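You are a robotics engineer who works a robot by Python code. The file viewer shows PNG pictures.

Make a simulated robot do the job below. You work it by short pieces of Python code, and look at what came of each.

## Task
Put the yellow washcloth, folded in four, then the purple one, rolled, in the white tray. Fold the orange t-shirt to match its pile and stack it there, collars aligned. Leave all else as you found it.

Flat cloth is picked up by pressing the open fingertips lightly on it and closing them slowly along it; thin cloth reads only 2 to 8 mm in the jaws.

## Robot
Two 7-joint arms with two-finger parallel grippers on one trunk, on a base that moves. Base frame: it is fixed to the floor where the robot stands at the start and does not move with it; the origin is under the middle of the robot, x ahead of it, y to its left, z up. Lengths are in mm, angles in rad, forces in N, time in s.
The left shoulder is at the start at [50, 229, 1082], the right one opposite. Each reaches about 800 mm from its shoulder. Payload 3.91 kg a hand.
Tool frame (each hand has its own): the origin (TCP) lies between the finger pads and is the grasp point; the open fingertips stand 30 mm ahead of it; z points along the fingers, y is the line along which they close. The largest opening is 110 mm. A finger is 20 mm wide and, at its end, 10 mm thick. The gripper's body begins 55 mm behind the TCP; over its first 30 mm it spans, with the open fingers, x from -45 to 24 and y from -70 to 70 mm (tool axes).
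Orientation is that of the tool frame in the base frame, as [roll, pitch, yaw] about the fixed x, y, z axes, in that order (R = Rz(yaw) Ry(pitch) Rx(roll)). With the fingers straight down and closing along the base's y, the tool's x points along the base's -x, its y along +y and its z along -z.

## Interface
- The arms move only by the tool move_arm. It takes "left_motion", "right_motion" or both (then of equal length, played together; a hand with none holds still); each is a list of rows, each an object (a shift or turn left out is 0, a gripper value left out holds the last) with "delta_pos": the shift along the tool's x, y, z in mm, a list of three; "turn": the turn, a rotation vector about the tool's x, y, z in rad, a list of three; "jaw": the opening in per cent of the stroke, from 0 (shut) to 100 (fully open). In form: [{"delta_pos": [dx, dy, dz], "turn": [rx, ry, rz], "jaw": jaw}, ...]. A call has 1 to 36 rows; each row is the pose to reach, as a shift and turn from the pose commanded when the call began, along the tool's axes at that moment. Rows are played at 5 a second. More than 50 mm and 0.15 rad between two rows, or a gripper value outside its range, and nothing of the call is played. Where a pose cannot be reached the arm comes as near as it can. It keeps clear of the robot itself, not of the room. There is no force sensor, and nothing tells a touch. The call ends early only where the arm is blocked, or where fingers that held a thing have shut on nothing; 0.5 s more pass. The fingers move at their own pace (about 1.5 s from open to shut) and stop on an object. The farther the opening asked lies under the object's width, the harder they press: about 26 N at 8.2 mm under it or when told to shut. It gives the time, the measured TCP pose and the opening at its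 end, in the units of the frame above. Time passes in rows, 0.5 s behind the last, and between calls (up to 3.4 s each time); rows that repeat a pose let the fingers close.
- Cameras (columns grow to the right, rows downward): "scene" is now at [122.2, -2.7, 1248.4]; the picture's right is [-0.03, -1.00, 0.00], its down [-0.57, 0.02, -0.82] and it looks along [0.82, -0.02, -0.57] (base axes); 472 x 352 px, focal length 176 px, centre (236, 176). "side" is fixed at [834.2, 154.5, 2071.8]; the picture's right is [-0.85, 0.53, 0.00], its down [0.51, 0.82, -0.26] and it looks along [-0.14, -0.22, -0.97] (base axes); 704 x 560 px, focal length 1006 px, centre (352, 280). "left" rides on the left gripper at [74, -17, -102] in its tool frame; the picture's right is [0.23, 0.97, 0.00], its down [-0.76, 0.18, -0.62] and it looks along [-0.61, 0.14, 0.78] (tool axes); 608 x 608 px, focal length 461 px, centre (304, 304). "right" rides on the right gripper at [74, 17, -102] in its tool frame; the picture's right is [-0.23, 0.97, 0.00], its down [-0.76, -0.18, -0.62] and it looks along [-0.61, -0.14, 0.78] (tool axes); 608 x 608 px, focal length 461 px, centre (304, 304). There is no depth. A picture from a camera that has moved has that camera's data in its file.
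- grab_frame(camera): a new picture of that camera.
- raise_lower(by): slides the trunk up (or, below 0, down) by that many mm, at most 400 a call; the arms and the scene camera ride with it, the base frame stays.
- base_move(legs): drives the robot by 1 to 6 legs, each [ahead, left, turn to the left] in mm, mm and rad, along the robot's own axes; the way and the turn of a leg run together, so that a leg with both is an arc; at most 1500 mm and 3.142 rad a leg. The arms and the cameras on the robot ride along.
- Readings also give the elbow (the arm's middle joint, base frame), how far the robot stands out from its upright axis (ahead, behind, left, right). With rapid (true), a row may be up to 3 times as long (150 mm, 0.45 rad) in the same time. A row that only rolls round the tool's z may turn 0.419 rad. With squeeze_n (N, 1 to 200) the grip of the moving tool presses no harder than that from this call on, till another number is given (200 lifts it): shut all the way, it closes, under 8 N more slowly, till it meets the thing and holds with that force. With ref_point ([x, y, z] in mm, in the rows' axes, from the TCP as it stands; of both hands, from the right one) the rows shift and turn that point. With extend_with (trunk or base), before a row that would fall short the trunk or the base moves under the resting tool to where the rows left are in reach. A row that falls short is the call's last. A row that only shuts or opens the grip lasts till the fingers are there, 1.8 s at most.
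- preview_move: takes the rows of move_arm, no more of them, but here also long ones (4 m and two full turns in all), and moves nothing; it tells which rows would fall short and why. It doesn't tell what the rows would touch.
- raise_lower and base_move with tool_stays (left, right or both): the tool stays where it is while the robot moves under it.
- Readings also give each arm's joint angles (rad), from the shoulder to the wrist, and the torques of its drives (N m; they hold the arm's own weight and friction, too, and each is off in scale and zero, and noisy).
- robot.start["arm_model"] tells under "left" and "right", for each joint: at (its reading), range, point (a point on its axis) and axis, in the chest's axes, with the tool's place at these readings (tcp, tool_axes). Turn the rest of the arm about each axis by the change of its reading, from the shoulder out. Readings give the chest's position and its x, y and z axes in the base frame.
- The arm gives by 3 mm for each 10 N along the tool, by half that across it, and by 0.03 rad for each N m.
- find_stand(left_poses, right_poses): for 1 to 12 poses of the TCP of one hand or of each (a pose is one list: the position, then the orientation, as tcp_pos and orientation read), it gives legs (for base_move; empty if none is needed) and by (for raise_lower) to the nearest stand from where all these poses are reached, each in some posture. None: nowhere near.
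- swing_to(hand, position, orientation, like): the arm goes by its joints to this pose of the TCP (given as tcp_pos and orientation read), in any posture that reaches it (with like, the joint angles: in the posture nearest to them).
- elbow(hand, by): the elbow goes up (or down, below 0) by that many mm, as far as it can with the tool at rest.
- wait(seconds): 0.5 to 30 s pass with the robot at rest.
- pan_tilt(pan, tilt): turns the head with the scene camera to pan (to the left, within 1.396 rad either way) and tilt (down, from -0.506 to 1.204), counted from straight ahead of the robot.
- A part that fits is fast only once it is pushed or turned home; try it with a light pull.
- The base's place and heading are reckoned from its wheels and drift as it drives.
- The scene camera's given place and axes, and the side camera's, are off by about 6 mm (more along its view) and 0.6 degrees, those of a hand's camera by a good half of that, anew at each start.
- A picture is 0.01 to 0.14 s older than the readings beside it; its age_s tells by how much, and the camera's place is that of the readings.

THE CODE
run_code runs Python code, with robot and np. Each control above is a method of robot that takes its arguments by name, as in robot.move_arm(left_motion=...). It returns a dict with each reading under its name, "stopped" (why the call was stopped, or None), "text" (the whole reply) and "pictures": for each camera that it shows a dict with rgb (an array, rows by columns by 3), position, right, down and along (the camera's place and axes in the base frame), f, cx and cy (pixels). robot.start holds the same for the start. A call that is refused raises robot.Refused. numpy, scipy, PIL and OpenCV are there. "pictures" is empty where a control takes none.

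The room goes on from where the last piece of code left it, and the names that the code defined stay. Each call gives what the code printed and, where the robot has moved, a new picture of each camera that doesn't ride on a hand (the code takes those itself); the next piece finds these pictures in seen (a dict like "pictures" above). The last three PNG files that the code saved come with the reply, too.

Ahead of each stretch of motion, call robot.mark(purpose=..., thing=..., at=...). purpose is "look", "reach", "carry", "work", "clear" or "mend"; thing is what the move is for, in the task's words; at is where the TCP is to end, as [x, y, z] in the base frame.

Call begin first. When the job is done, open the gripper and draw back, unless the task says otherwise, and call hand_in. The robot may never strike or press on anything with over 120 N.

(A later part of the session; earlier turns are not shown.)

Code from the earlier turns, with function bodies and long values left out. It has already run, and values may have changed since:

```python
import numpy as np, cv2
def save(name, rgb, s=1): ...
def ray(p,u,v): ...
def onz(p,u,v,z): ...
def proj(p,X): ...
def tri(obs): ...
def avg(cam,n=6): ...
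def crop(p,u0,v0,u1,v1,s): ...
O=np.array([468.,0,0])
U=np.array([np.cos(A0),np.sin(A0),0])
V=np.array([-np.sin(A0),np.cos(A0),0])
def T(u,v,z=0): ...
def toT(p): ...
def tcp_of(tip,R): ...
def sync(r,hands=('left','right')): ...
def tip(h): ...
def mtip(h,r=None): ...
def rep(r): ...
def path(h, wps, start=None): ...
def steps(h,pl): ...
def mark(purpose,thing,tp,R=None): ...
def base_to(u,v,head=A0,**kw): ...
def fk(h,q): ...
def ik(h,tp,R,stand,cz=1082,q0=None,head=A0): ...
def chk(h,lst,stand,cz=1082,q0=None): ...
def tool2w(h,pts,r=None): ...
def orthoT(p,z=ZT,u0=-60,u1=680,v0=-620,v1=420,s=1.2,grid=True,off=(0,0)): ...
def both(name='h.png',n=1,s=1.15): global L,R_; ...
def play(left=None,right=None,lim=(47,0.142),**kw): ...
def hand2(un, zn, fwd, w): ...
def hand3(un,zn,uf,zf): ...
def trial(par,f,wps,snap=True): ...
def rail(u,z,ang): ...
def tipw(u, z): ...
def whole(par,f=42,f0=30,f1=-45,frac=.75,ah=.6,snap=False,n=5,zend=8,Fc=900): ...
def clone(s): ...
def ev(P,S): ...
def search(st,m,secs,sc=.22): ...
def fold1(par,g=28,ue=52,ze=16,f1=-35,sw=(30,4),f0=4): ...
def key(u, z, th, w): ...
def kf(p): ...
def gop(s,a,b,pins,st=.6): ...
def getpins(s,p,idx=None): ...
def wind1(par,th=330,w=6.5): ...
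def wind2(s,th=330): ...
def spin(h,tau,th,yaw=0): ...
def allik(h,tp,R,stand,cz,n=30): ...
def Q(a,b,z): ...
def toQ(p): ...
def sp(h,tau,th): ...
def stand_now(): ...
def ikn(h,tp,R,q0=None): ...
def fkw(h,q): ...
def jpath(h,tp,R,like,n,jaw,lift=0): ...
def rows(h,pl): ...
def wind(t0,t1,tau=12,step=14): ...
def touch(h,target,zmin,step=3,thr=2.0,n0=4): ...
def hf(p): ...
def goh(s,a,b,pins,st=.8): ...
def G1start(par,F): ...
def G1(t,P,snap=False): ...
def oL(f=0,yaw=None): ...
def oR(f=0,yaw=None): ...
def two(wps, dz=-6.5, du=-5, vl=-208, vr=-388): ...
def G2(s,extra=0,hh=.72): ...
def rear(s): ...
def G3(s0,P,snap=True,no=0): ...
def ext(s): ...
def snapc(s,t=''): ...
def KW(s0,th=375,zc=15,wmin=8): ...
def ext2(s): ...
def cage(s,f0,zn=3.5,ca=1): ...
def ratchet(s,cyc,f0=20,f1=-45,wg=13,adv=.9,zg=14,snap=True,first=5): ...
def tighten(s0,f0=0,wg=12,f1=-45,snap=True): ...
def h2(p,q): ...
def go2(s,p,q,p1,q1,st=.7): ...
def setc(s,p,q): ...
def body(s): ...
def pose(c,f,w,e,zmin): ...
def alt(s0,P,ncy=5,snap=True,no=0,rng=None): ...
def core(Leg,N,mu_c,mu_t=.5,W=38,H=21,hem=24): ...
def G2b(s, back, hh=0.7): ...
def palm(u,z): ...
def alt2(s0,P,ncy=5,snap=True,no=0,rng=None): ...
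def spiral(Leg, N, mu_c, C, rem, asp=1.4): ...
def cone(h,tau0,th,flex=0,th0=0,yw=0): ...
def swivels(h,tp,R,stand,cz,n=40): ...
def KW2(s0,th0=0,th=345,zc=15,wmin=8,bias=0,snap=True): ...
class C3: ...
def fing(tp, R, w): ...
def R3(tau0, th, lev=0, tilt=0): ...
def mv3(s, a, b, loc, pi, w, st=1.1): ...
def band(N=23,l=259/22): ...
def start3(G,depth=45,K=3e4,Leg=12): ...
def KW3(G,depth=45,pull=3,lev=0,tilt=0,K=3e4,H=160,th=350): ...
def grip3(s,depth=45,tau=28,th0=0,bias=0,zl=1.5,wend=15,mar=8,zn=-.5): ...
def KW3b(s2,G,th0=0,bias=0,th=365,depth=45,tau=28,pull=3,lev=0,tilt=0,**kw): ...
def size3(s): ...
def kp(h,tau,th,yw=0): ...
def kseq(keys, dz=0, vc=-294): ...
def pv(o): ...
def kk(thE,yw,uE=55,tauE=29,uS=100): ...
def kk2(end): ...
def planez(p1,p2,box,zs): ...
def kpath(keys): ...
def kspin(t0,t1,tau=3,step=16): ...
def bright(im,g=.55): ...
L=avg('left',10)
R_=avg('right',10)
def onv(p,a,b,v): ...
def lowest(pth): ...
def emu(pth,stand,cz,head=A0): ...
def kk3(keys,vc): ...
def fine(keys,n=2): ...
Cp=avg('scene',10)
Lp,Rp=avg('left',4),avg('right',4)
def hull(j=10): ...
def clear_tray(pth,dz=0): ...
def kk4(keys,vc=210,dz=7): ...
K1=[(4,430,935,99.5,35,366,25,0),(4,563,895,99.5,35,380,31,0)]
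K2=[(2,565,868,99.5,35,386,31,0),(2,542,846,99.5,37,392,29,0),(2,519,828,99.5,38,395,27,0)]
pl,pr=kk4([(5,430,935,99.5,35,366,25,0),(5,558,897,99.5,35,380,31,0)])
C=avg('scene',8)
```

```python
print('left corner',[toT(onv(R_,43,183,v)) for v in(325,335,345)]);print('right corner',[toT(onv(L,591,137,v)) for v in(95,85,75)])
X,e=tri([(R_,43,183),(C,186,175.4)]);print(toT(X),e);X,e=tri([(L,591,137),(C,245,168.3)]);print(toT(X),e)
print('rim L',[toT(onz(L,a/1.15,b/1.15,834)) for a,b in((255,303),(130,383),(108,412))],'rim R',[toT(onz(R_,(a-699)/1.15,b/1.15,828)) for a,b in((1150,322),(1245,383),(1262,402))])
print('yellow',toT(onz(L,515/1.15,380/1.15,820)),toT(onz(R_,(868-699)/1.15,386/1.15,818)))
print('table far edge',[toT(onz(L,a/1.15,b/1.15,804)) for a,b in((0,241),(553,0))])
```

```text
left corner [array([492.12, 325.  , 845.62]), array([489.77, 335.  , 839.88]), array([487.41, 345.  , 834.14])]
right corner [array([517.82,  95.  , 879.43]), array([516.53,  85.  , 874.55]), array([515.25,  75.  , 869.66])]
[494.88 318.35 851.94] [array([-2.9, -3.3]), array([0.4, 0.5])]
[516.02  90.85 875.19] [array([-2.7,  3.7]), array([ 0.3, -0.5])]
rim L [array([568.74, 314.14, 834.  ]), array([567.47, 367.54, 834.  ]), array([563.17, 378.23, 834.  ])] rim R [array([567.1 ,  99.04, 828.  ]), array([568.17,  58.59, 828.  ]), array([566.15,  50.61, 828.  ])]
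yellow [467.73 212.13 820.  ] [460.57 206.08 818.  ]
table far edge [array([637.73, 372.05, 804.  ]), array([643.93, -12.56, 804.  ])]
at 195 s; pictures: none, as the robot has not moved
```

```python
ex=np.array([322,400,480,560,620,680,735])/7+140;ey=np.array([318,318,320,317,308,290,268])/7+130
def edgept(p,a,b):
    o,d=ray(p,a,b);t=np.arange(80,400,.5);X=o+t[:,None]*d;uv=proj(C,X);e=np.abs(uv[:,1]-np.interp(uv[:,0],ex,ey))+1e3*((uv[:,0]<ex[0]-1)|(uv[:,0]>ex[-1]+1));i=e.argmin();return np.round(toT(X[i])),round(e[i],2)
for a,b in((790,210),(830,212),(870,227),(930,262)): print('R',edgept(R_,(a-699)/1.15,b/1.15))
for a,b in((650,161),(610,171),(570,186),(535,198)): print('L',edgept(L,a/1.15,b/1.15))
K2=[(2,566,866,99.5,35,372,31,0),(2,548,846,99.5,35,370,26,0),(2,520,836,99.5,35,368,18,0),(2,497,828,99.5,35,367,11,0)]
pl,pr=kk4(K2);print(clear_tray(pl));print(clear_tray(pr,6));play(pl,pr,preview=True)
```

```text
R (array([508., 295., 844.]), np.float64(0.01))
R (array([520., 279., 835.]), np.float64(0.0))
R (array([526., 254., 829.]), np.float64(0.01))
R (array([532., 209., 826.]), np.float64(0.03))
L (array([523.,  95., 866.]), np.float64(0.02))
L (array([530., 110., 854.]), np.float64(0.02))
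L (array([535., 128., 842.]), np.float64(0.01))
L (array([540., 145., 832.]), np.float64(0.0))
[(47, 80, 43), (34, 67, 41), (25, 56, 43), (24, 47, 50), (19, 42, 58), (16, 38, 66), (13, 34, 73), (11, 30, 80)]
[(45, 72, 35), (32, 61, 33), (22, 51, 35), (21, 43, 43), (19, 38, 50), (16, 35, 59), (13, 31, 66), (12, 28, 73)]
{'left': (np.float64(18.3), 0.081), 'right': (np.float64(18.3), 0.081)} 8
right hand would fall short: row 3 (row 3: the arm is stretched; short by 11.0 mm and 0.052 rad; another posture of the arm reaches the last pose; with extend_with the robot looks for a place from which the rows are in reach)
at 195 s; pictures: scene, side
```

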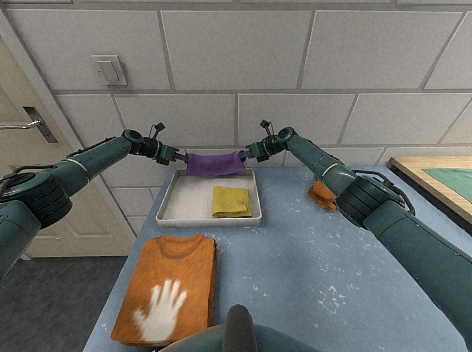

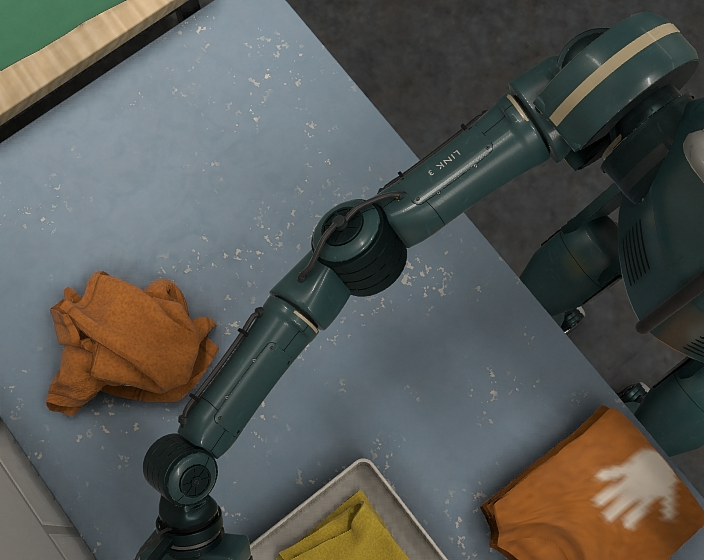

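```python
K2=[(2,558,877,99.7,35,379,31,0),(2,541,857,100,35,376,27,0),(2,517,841,100,35,373,21,0),(2,499,829,100,35,371,14,0)]
pl,pr=kk4(K2);r=play(pl,pr,preview=True)
if 'every row' in r['text']:
    mark('carry','purple washcloth',pl[-1][0],pl[-1][1]);play(pl,pr);both();C=avg('scene',8);save('c.png',crop(C,140,140,300,240,7))
```

```text
{'left': (np.float64(14.1), 0.073), 'right': (np.float64(14.1), 0.073)} 8
every row is in reach
t 197.1 stopped None base [286.1, 110.4, 0.099] chest z 1099.9
  left tip(T) [499.41 310.33 829.37] err [0.38 0.37 0.37] open 5.1 q [1.293, 0.447, -1.443, 0.478, 2.445, -1.204, 1.745] tq [16.97, 2.23, 1.71, 0.04, 0.17, -0.18, -0.2]
  right tip(T) [502.69 108.77 821.05] err [-0.19 -1.26 -0.95] open 7.2 q [1.176, 0.131, -0.935, 0.473, 1.834, -1.121, 1.957] tq [17.73, -0.52, 3.48, 3.28, 0.72, 0.11, -0.11]
at 197 s; pictures: scene, side, h.png, c.png
```

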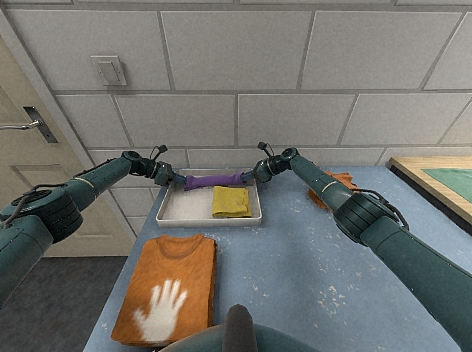

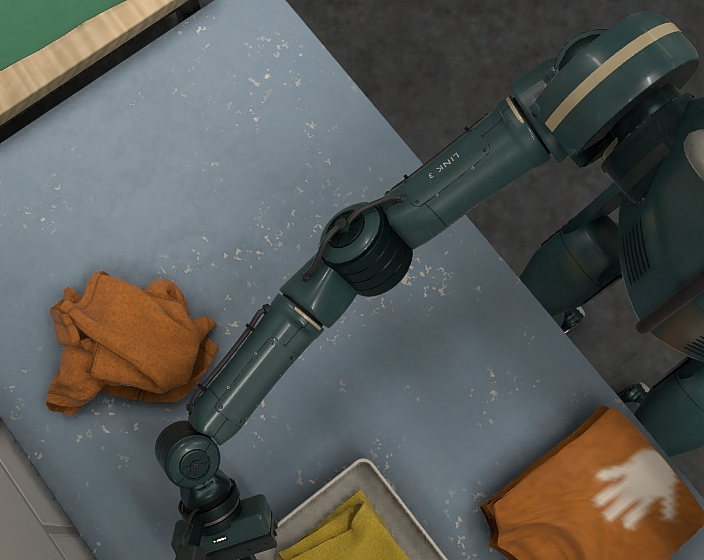

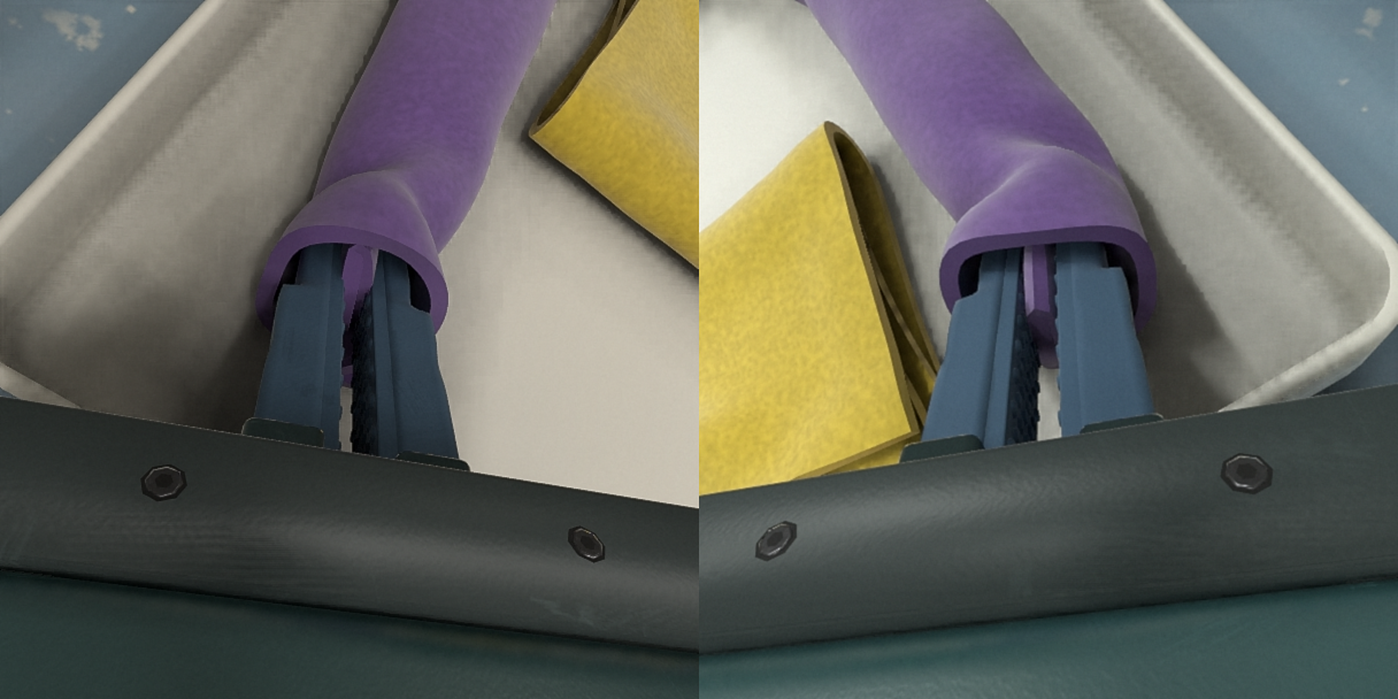

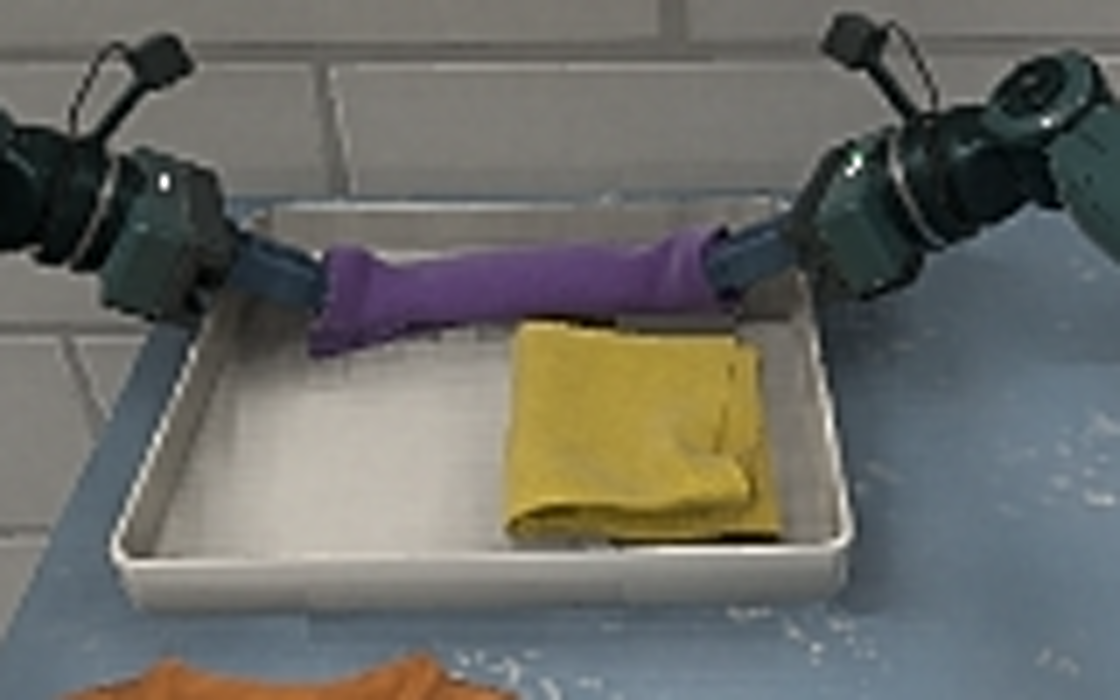

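```python
C=avg('scene',16)
for a,b in((310,356),(340,353),(380,343),(430,328),(520,320)): print(toT(onz(C,140+a/7,140+b/7,809)))
print('yellow far corners',toT(onz(C,140+520/7,140+324/7,825)),'tray near left rim',toT(onz(C,140+120/7,140+562/7,834)))
for u in (460,470,480,490,500): print(u,proj(L,T(u,338,810))*1.15)
save('c.png',bright(crop(C,175,165,255,200,16),.7))
```

```text
[457.81 325.6  809.  ]
[460.24 309.66 809.  ]
[468.51 289.2  809.  ]
[481.23 263.38 809.  ]
[488.09 213.29 809.  ]
yellow far corners [465.83 209.95 825.  ] tray near left rim [297.18 366.13 834.  ]
460 [393.43 431.13]
470 [367.18 414.07]
480 [340.41 396.67]
490 [313.09 378.91]
500 [285.21 360.79]
at 197 s; pictures: c.png
```

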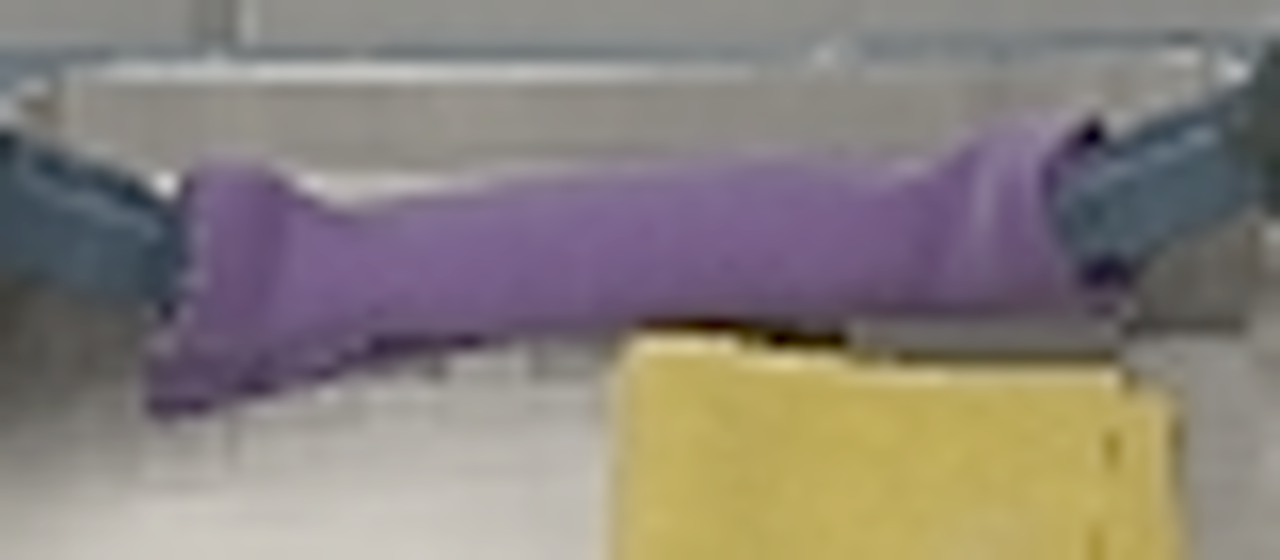

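```python
mark('carry','purple washcloth',T(474,307,827),kp('left',35,371,9))
pl=path('left',[(3,T(474,307,826.5),kp('left',35,371,9),0)]);pr=path('right',[(3,T(501,109,820.5),kp('right',35,371,15),0)])
play(pl,pr,quiet=True)
mark('clear','purple washcloth',T(465,343,840),kp('left',35,371,9))
pl=path('left',[(2,None,None,16),(1,None,None,16),(5,T(467,342,838),None,16)]);pr=path('right',[(2,None,None,17),(1,None,None,17),(5,T(497,72,833),None,17)])
print(clear_tray(pl)[-1],clear_tray(pr,6)[-1])
play(pl,pr);both();C=avg('scene',8);save('c.png',crop(C,140,140,300,240,7))
```

```text
(6, 39, 107) (10, 36, 82)
t 205.0 stopped None base [286.2, 110.4, 0.099] chest z 1100.2
  left tip(T) [467.08 340.22 839.87] err [ 0.25 -1.76  1.87] open 15.9 q [1.283, 0.581, -1.414, 0.628, 2.423, -1.279, 1.717] tq [15.53, 4.55, 2.44, -1.92, -0.21, 0.03, -0.06]
  right tip(T) [495.8   73.78 833.73] err [-1.37  1.65  0.73] open 16.2 q [1.147, 0.279, -0.981, 0.672, 1.88, -1.112, 2.039] tq [16.38, 3.82, 3.83, 0.81, 0.01, 0.32, -0.02]
at 205 s; pictures: scene, side, h.png, c.png
```

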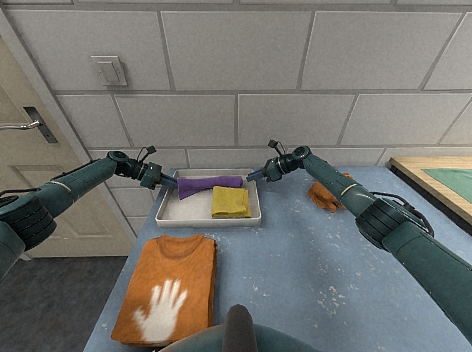

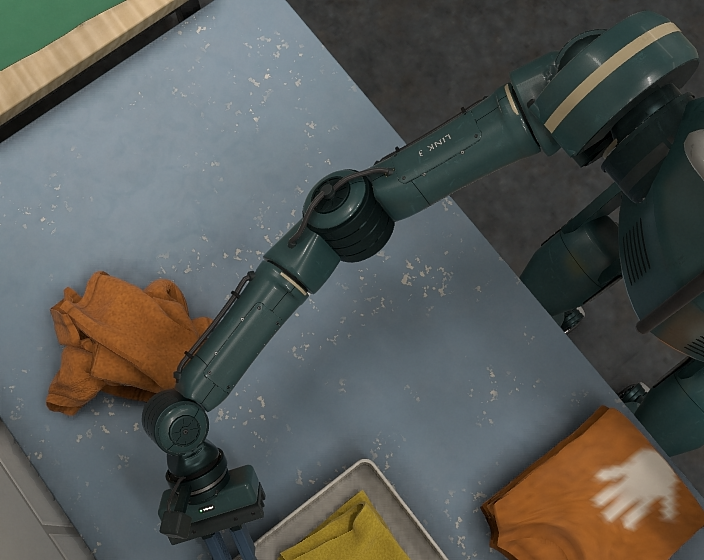

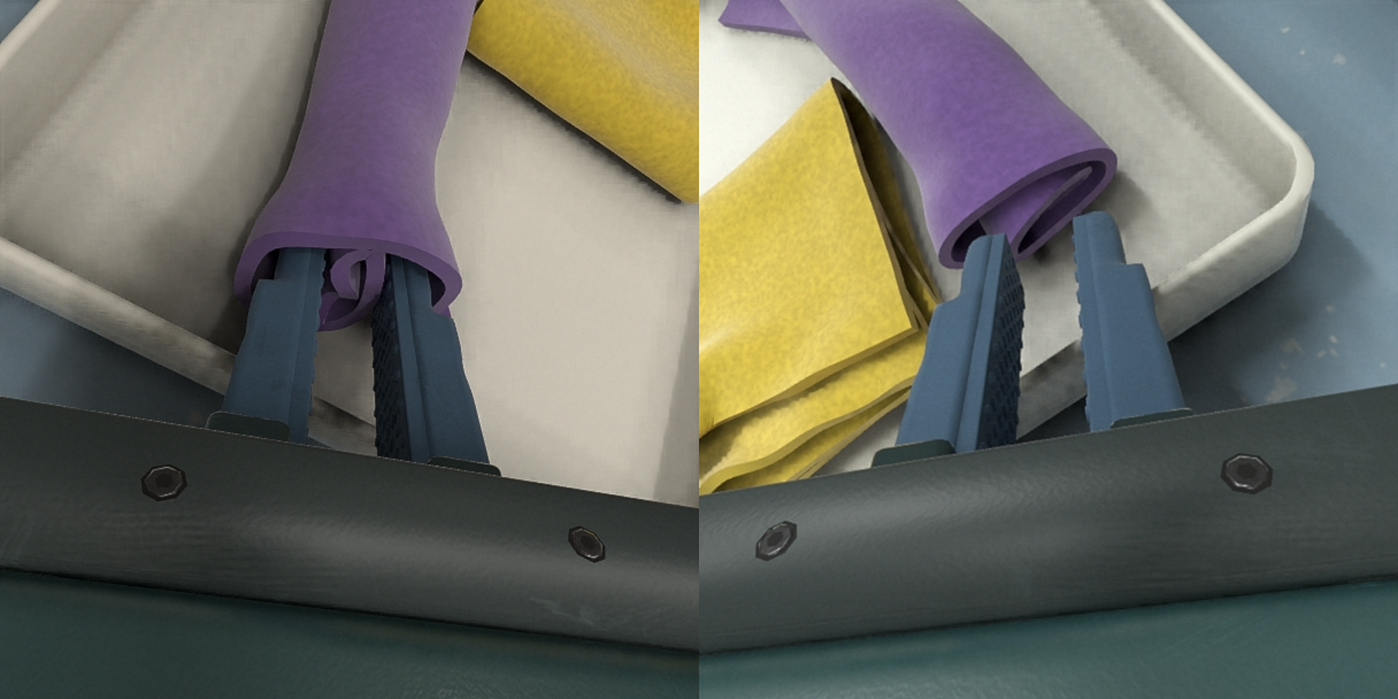

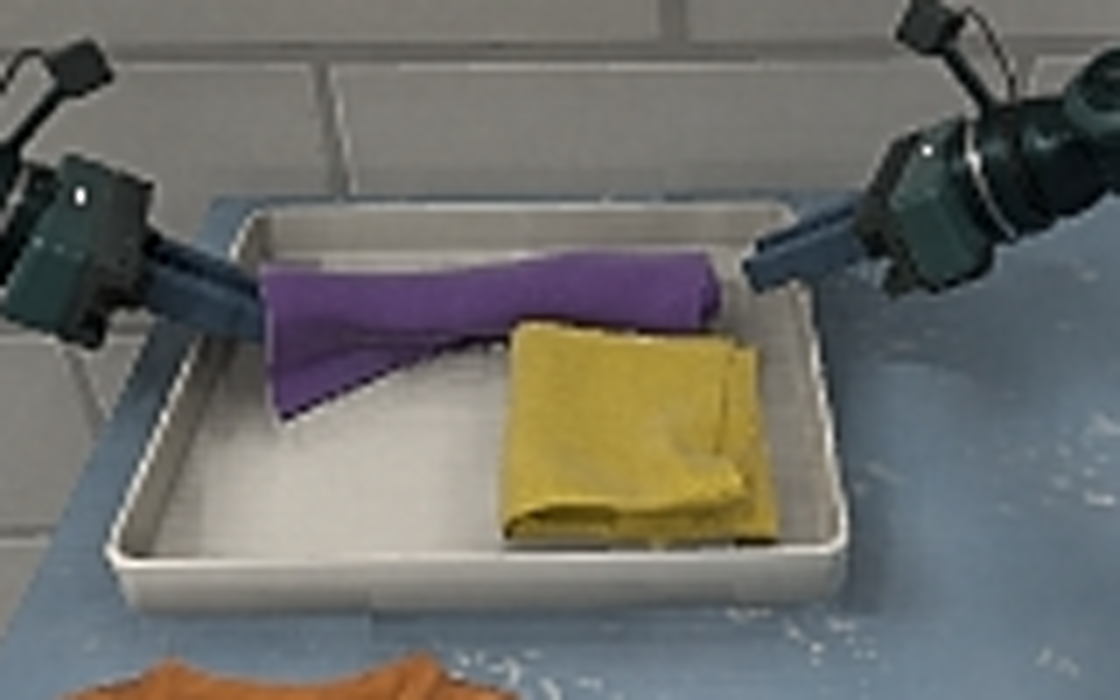

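```python
L=avg('left',8);R_=avg('right',8);LT,RT=L,R_
save('a.png',bright(np.hstack([crop(L,190,170,420,310,4),crop(R_,190,110,380,250,4)]),.65))
save('b.png',bright(crop(R_,0,0,200,100,6),.8))
C=avg('scene',12);print(toT(onz(C,140+282/7,140+418/7,809)))
for a,b in((20,20),(22,0)): print(toT(onz(R_,a,b,803)))
```

```text
[410.3  329.18 809.  ]
[406.02 333.27 803.  ]
[412.28 348.36 803.  ]
at 205 s; pictures: a.png, b.png
```

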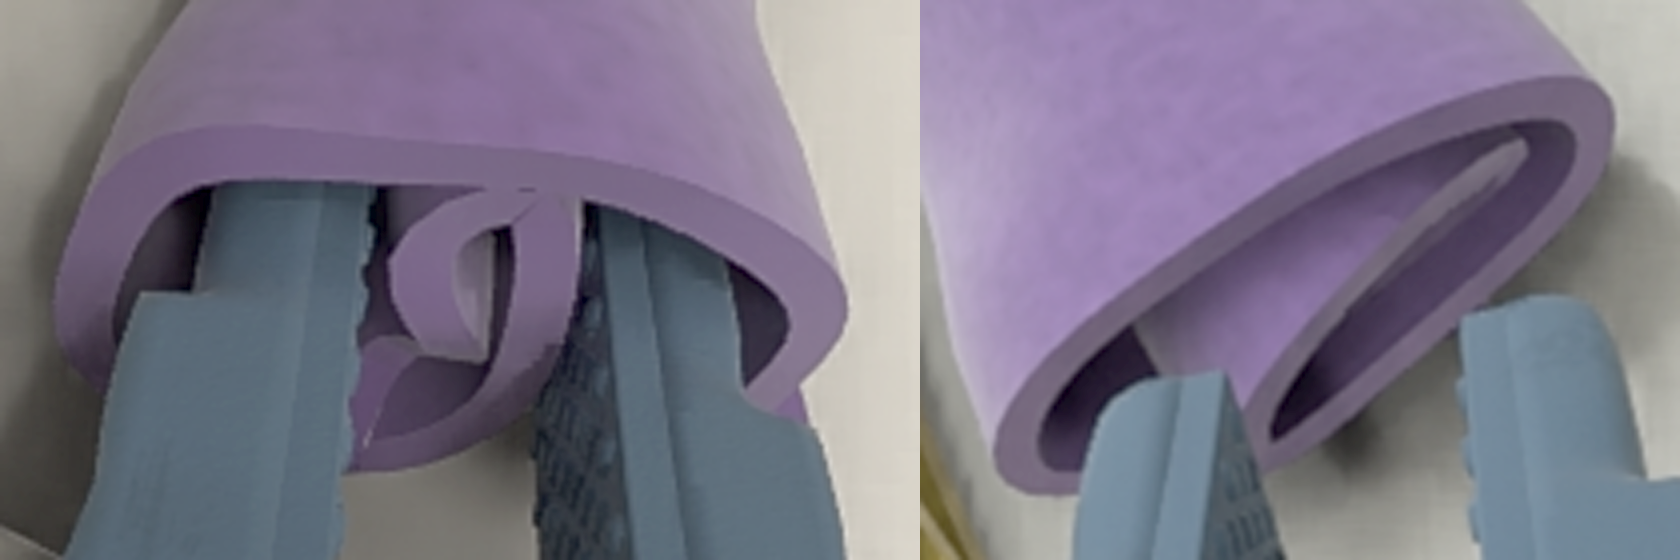

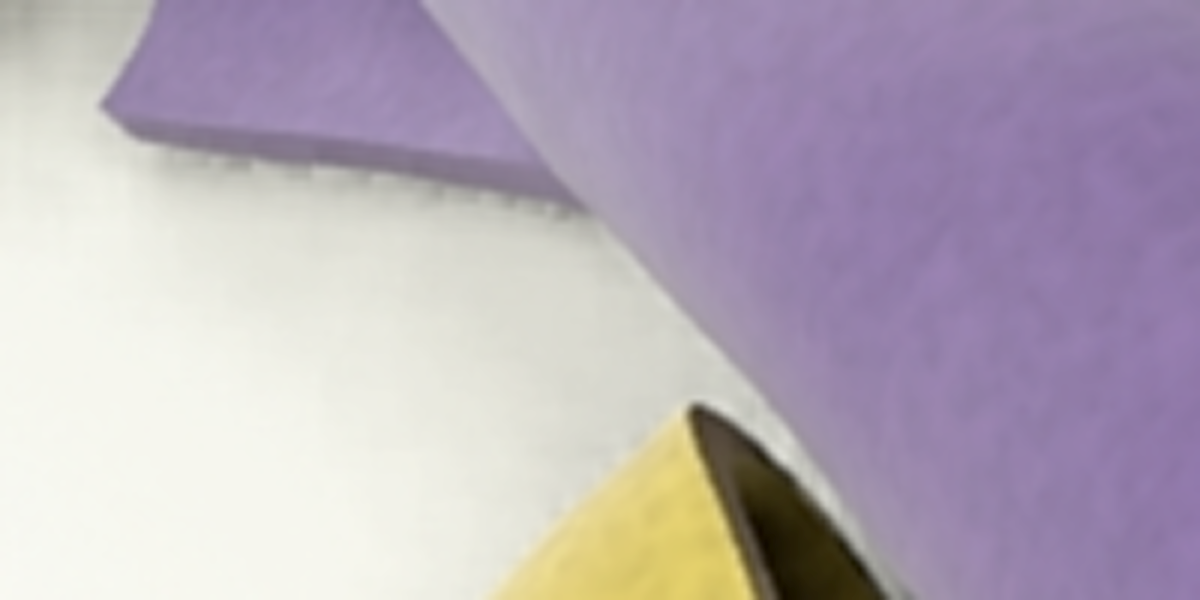

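```python
pl=path('left',[(2,T(467,338,843),None,0),(1,None,None,0),(3,T(492,320,872),kp('left',25,360,12),0),(4,T(528,303,890),kp('left',10,349,18),0)])
pr=path('right',[(3,T(490,55,862),kp('right',33,368,14),17),(7,T(462,70,905),kp('right',25,358,6),17)])
print(clear_tray(pl),clear_tray(pr,6));r=play(pl,pr,preview=True)
if 'every row' in r['text']:
    mark('mend','purple washcloth',pl[-1][0],pl[-1][1]);play(pl,pr);both();C=avg('scene',8);save('c.png',crop(C,140,140,300,240,7))
```

```text
[(9, 43, 107), (10, 44, 107), (10, 44, 107), (16, 50, 105), (29, 61, 97), (37, 63, 90), (30, 59, 85), (24, 55, 80), (17, 50, 72), (10, 44, 63)] [(23, 46, 83), (34, 56, 85), (43, 64, 88), (49, 71, 90), (55, 78, 92), (61, 84, 95), (66, 90, 98), (70, 95, 101), (73, 99, 105), (76, 99, 109)]
{'left': (np.float64(16.1), 0.082), 'right': (np.float64(13.3), 0.044)} 10
left hand would fall short: row 10 (row 10: joint 4 at its end (1 is at the shoulder); short by 11.0 mm and 0.087 rad; the last pose is in reach with the trunk moved by -50.0 mm; with extend_with the robot looks for a place from which the rows are in reach)
at 205 s; pictures: scene, side
```

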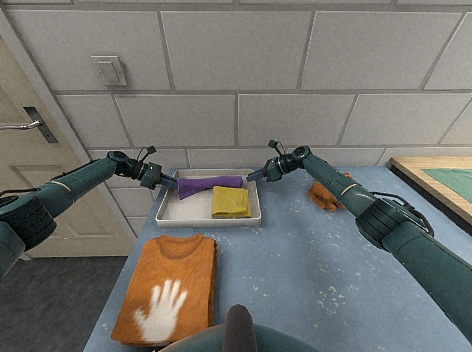

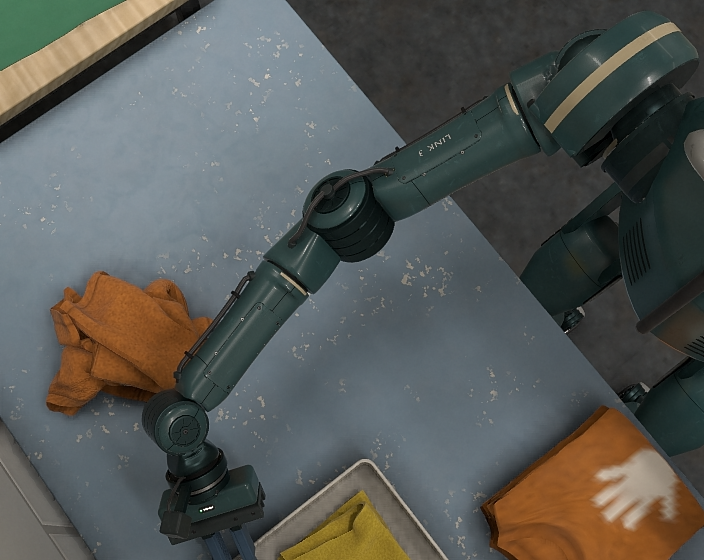

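```python
pl=path('left',[(2,T(467,338,842),None,0),(1,None,None,0),(4,T(510,312,848),kp('left',34,364,17),0),(4,T(519,304,883),kp('left',14,351,21),0)])
pr=path('right',[(3,T(490,55,862),kp('right',33,368,14),17),(7,T(462,70,905),kp('right',25,358,6),17)])
print(clear_tray(pl));r=play(pl,pr,preview=True)
if 'every row' in r['text']:
    mark('mend','purple washcloth',pl[-1][0],pl[-1][1]);play(pl,pr);both();C=avg('scene',8);save('c.png',crop(C,140,140,300,240,7))
```

```text
[(8, 42, 107), (9, 43, 107), (9, 43, 107), (10, 44, 103), (15, 46, 93), (22, 48, 81), (24, 51, 75), (17, 50, 76), (12, 46, 78), (11, 45, 80), (12, 45, 79)]
{'left': (np.float64(16.4), 0.101), 'right': (np.float64(13.3), 0.044)} 11
every row is in reach
t 207.7 stopped None base [286.1, 110.4, 0.099] chest z 1100.7
  left tip(T) [519.13 304.74 882.94] err [ 0.06  0.75 -0.06] open 6.0 q [1.133, 0.482, -1.004, 0.557, 2.442, -1.152, 1.356] tq [17.78, 2.49, 2.92, 2.32, 0.95, -0.11, -0.12]
  right tip(T) [462.31  68.66 904.29] err [ 0.44 -1.3  -0.71] open 16.6 q [1.121, 0.368, -0.848, 0.84, 1.983, -1.272, 1.782] tq [16.25, 0.18, 4.65, 3.25, 0.82, 0.27, -0.01]
at 208 s; pictures: scene, side, h.png, c.png
```

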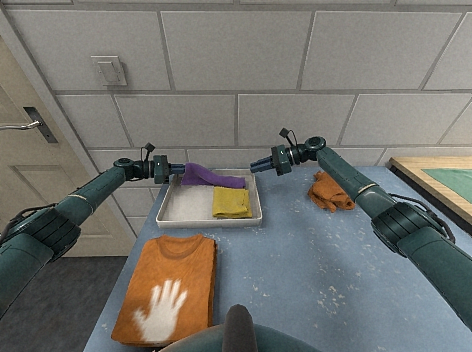

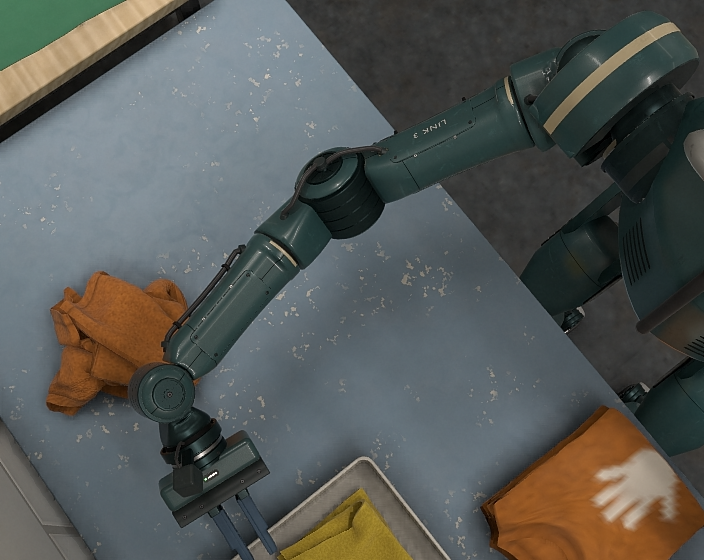

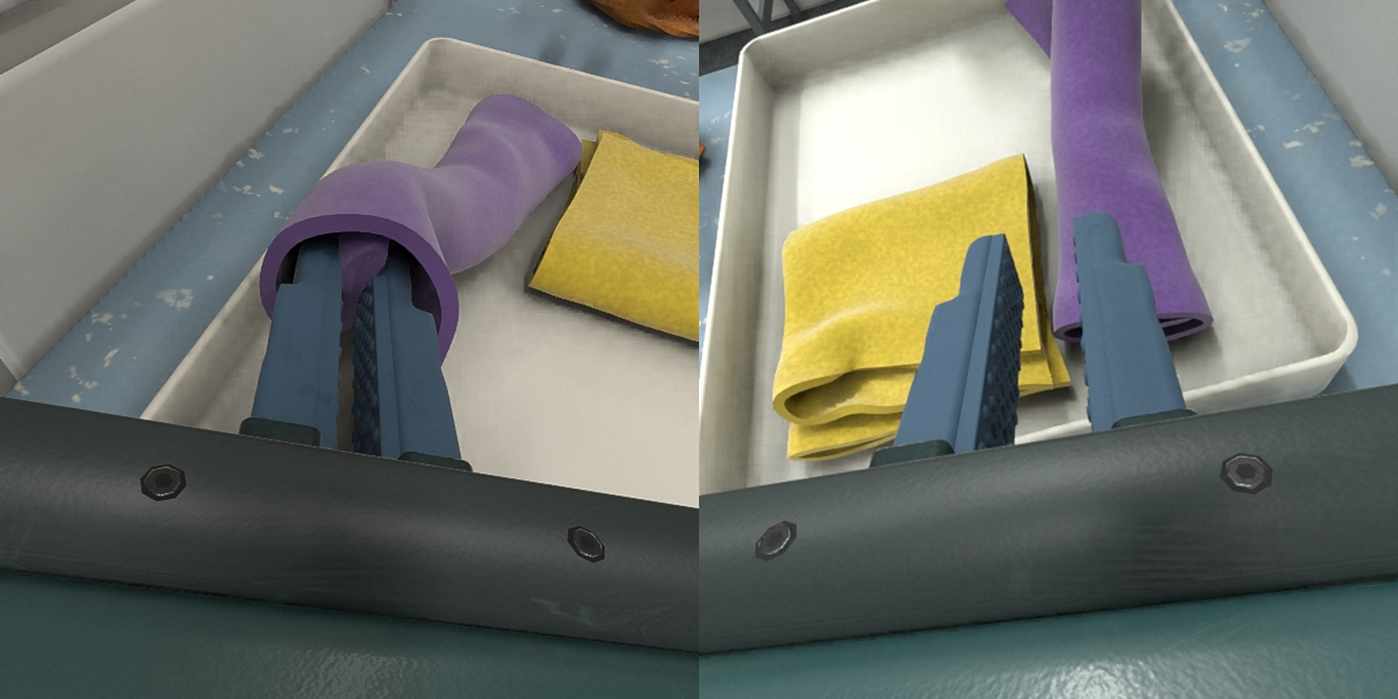

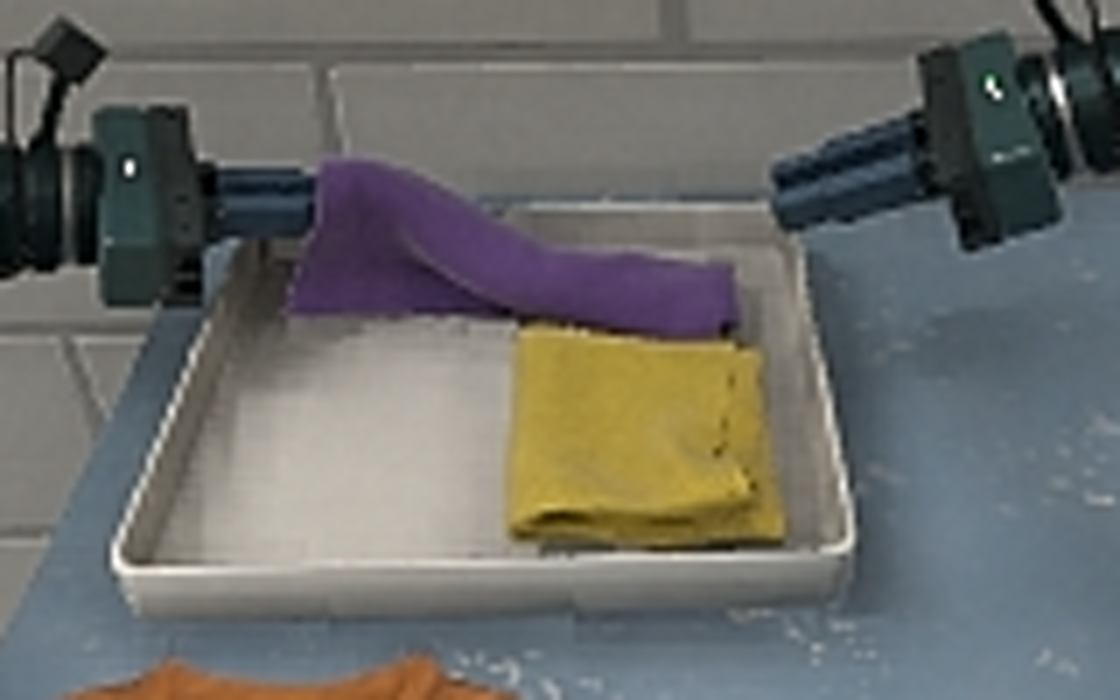

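```python
C=avg('scene',12);R_=avg('right',5)
ex=np.array([288,350,420,490,515])/7+140;ey=np.array([315,315,314,313,315])/7+140
for a,b in((1008,8),(1025,28),(1048,54)): print('R',edgept(R_,(a-699)/1.15,b/1.15))
print('left rim from R',[toT(onz(R_,(a-699)/1.15,b/1.15,828)) for a,b in((745,50),(800,25),(860,0))])
print('left rim from C',[toT(onz(C,140+a/7,140+b/7,834)) for a,b in((117,562),(180,400),(215,310))])
save('a.png',bright(crop(R_,230,0,430,120,6),.8))
```

```text
R (array([467., 325., 831.]), np.float64(0.01))
R (array([474., 311., 825.]), np.float64(0.0))
R (array([484., 292., 817.]), np.float64(0.02))
left rim from R [array([280.42, 372.9 , 828.  ]), array([321.57, 382.92, 828.  ]), array([366.76, 391.08, 828.  ])]
left rim from C [array([297.64, 367.66, 834.  ]), array([398.02, 372.06, 834.  ]), array([467.95, 375.13, 834.  ])]
at 208 s; pictures: a.png
```

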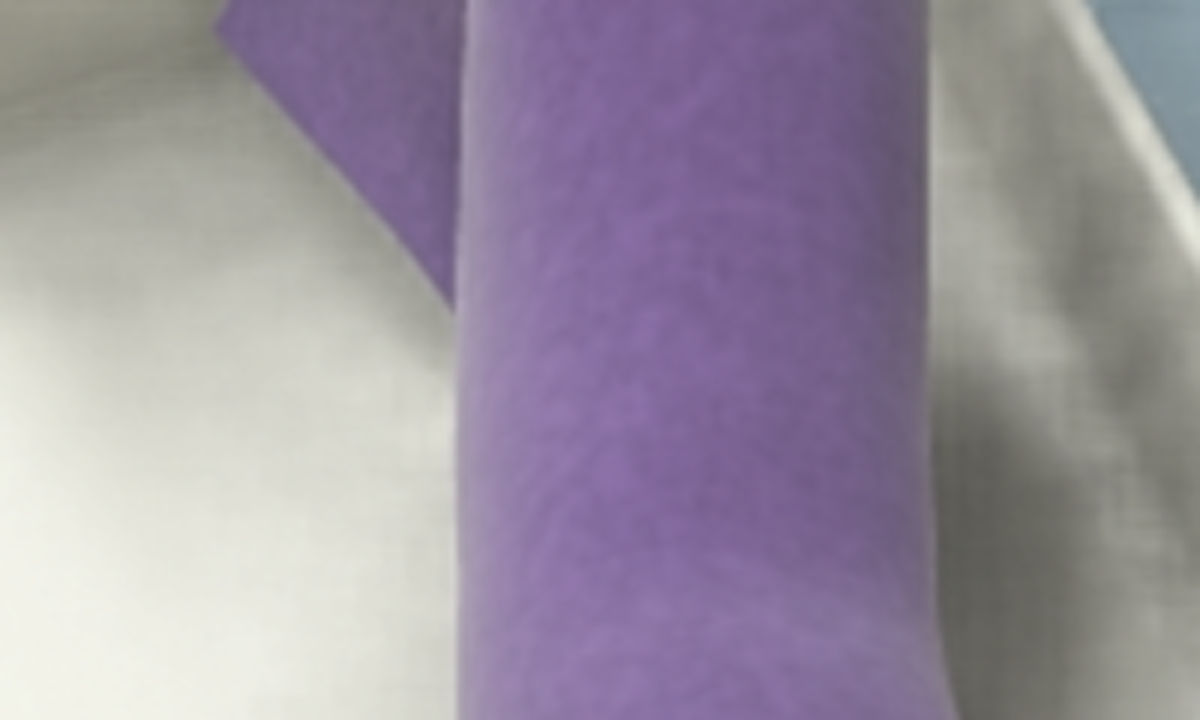

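```python
pl=path('left',[(2,T(505,303,871),kp('left',21,352,15),0),(2,T(478,301,854),kp('left',29,355,7),0),(2,T(455,299,843),kp('left',34,359,3),0),(2,T(468,301,829),kp('left',39,369,6),0)])
print(clear_tray(pl,-6));r=play(pl,preview=True)
if 'every row' in r['text']:
    mark('mend','purple washcloth',pl[-1][0],pl[-1][1]);play(pl);both();C=avg('scene',8);save('c.png',crop(C,140,140,300,240,7))
```

```text
[(6, 40, 80), (9, 40, 83), (12, 40, 89), (15, 40, 97), (16, 41, 109), (16, 41, 114), (14, 34, 112), (12, 27, 101)]
{'left': (np.float64(14.5), 0.114)} 8
every row is in reach
t 210.2 stopped None base [286.1, 110.4, 0.099] chest z 1100.7
  left tip(T) [467.97 301.7  829.43] err [-0.1   0.69  0.43] open 5.0 q [1.239, 0.497, -1.248, 0.644, 2.169, -1.29, 1.775] tq [16.87, 2.04, 3.19, 1.31, 0.69, 0.06, -0.08]
  right tip(T) [462.13  68.88 904.49] err [ 0.24 -1.1  -0.51] open 16.6 q [1.121, 0.37, -0.848, 0.84, 1.981, -1.272, 1.784] tq [16.68, 0.84, 4.69, 3.69, 0.92, 0.3, 0.0]
at 210 s; pictures: scene, side, h.png, c.png
```

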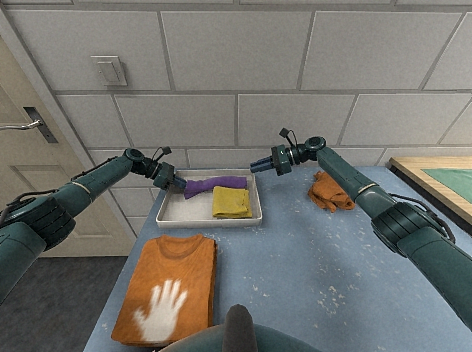

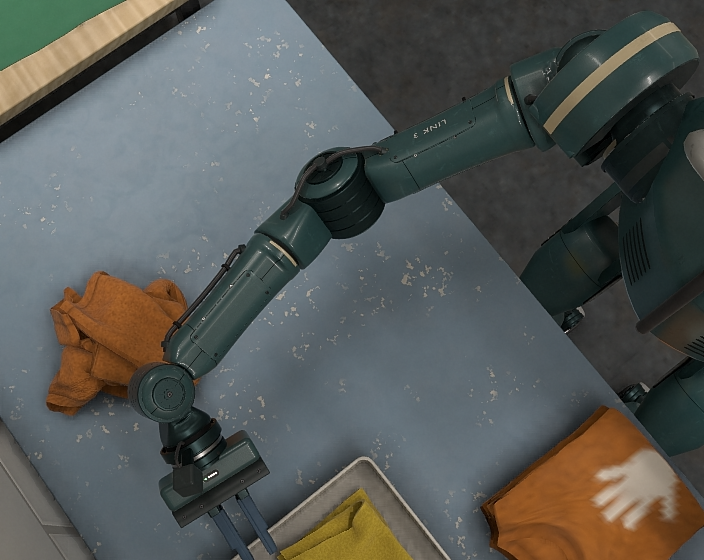

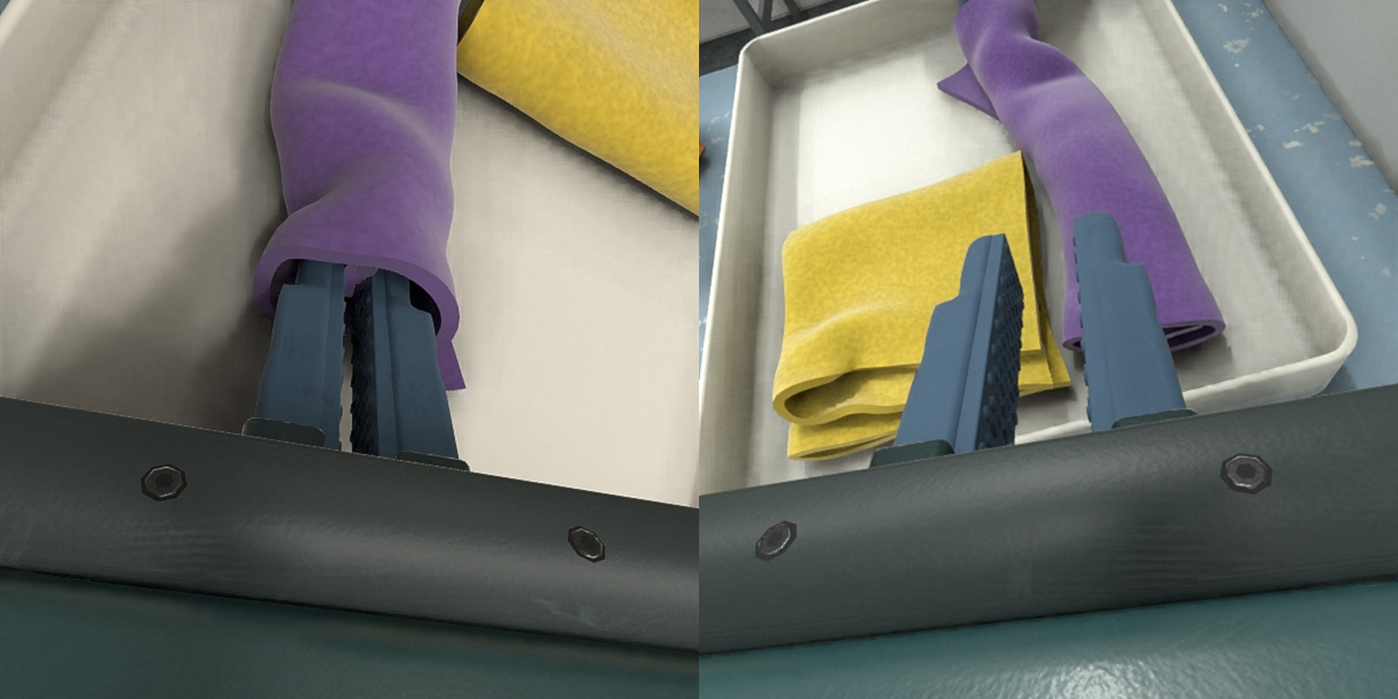

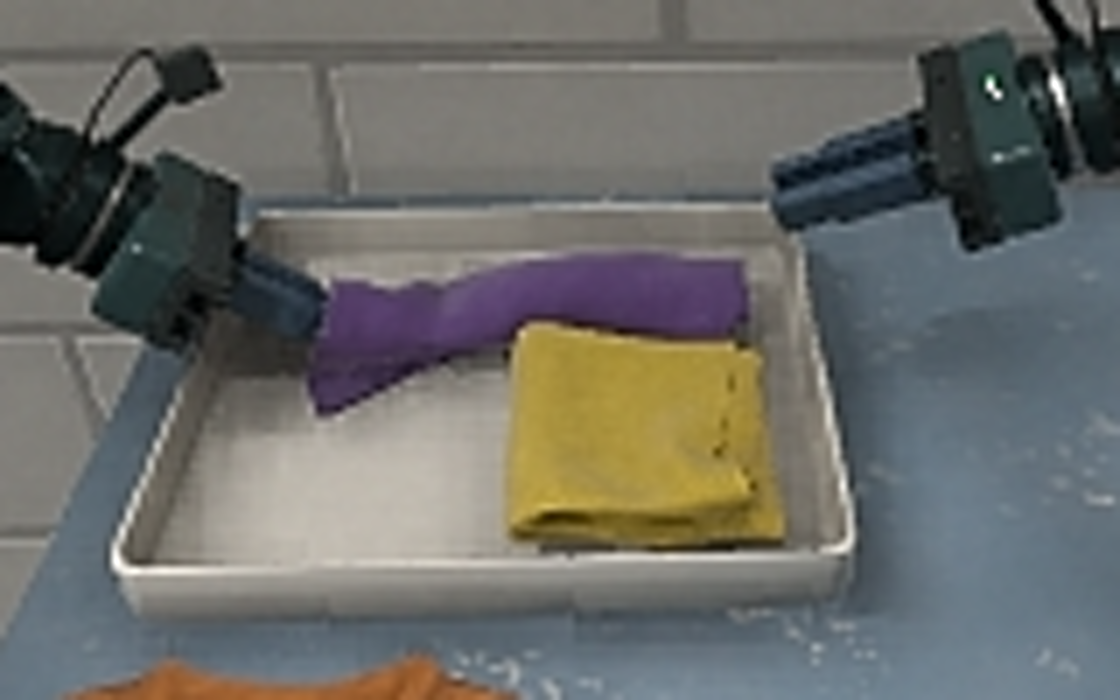

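```python
RTk=kp('right',50,360,45)
pl=path('left',[(5,None,None,0),(4,T(486,305,860),kp('left',28,362,10),0)])
pr=path('right',[(5,T(420,250,890),kp('right',45,360,38),3),(4,T(412,298,822),RTk,0)])
print(clear_tray(pl,-6)[-1],clear_tray(pr,1));r=play(pl,pr,preview=True)
if 'every row' in r['text']:
    mark('mend','purple washcloth',pr[-1][0],pr[-1][1]);play(pl,pr);both();C=avg('scene',8);save('c.png',crop(C,140,140,300,240,7))
```

```text
(21, 48, 92) [(69, 102, 127), (73, 106, 144), (80, 105, 160), (80, 103, 173), (81, 101, 184), (74, 92, 189), (60, 77, 192), (42, 57, 195), (21, 35, 197)]
{'left': (np.float64(11.7), 0.054), 'right': (np.float64(46.4), 0.135)} 10
right hand would fall short: row 10 (row 10: the arm would meet the robot's body; short by 11.0 mm and 0.017 rad; another posture of the arm reaches the last pose; with extend_with the robot looks for a place from which the rows are in reach)
at 210 s; pictures: scene, side
```

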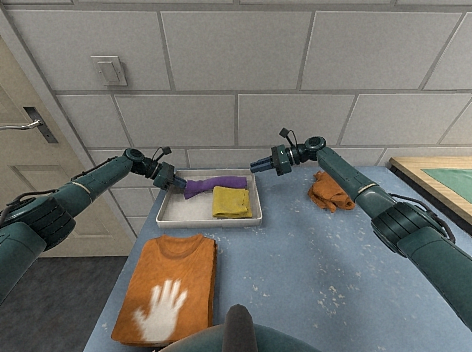

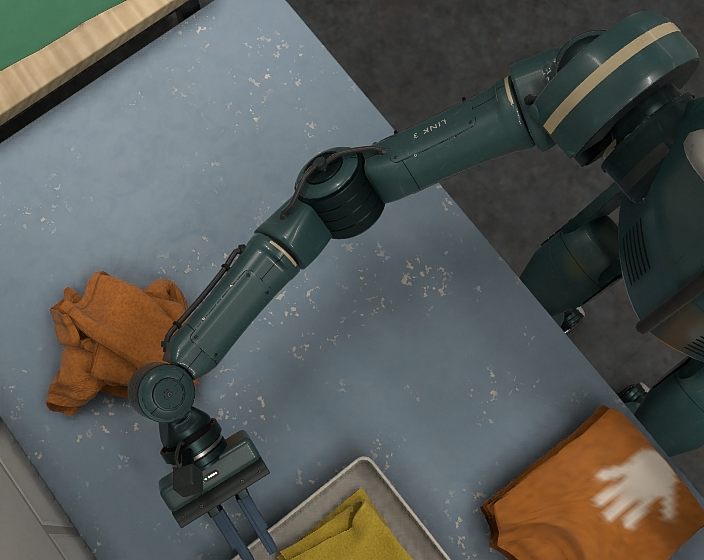

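```python
def pv1(lp,rps):
    o={'left':[lp]*len(rps),'right':rps};r=robot.preview_move(**{h+'_motion':rows(h,p) for h,p in o.items()});print(r['text'][:260])
lp=(T(486,305,860),kp('left',28,362,10),0)
via=(T(420,240,890),kp('right',45,360,38),0)
pv1((T(486,380,960),kp('left',28,362,10),0),[via,(T(412,298,812),RTk,0),(T(462,300,812),RTk,0)])
for yw,tau in((45,50),(25,45),(10,42)):
    Rk=kp('right',tau,360,yw)
    for v in (285,265):
        print(yw,tau,v,end=' ');pv1(lp,[via,(T(415,v,812),Rk,0),(T(440,v,812),Rk,0),(T(464,v,812),Rk,0)])
```

```text
right hand would fall short: row 2 (row 2: the arm would meet the robot's body; short by 5.0 mm and 0.0 rad; another posture of the arm reaches the last pose; with extend_with the robot looks for a place from which the rows are in reach)
45 50 285 every row is in reach
45 50 265 every row is in reach
25 45 285 every row is in reach
25 45 265 every row is in reach
10 42 285 right hand would fall short: row 4 (row 4: the arm is stretched; short by 8.0 mm and 0.0 rad; the last pose is in reach with the trunk moved by -50.0 mm; with extend_with the robot looks for a place from which the rows are in reach)
10 42 265 every row is in reach
at 210 s; pictures: scene, side
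```

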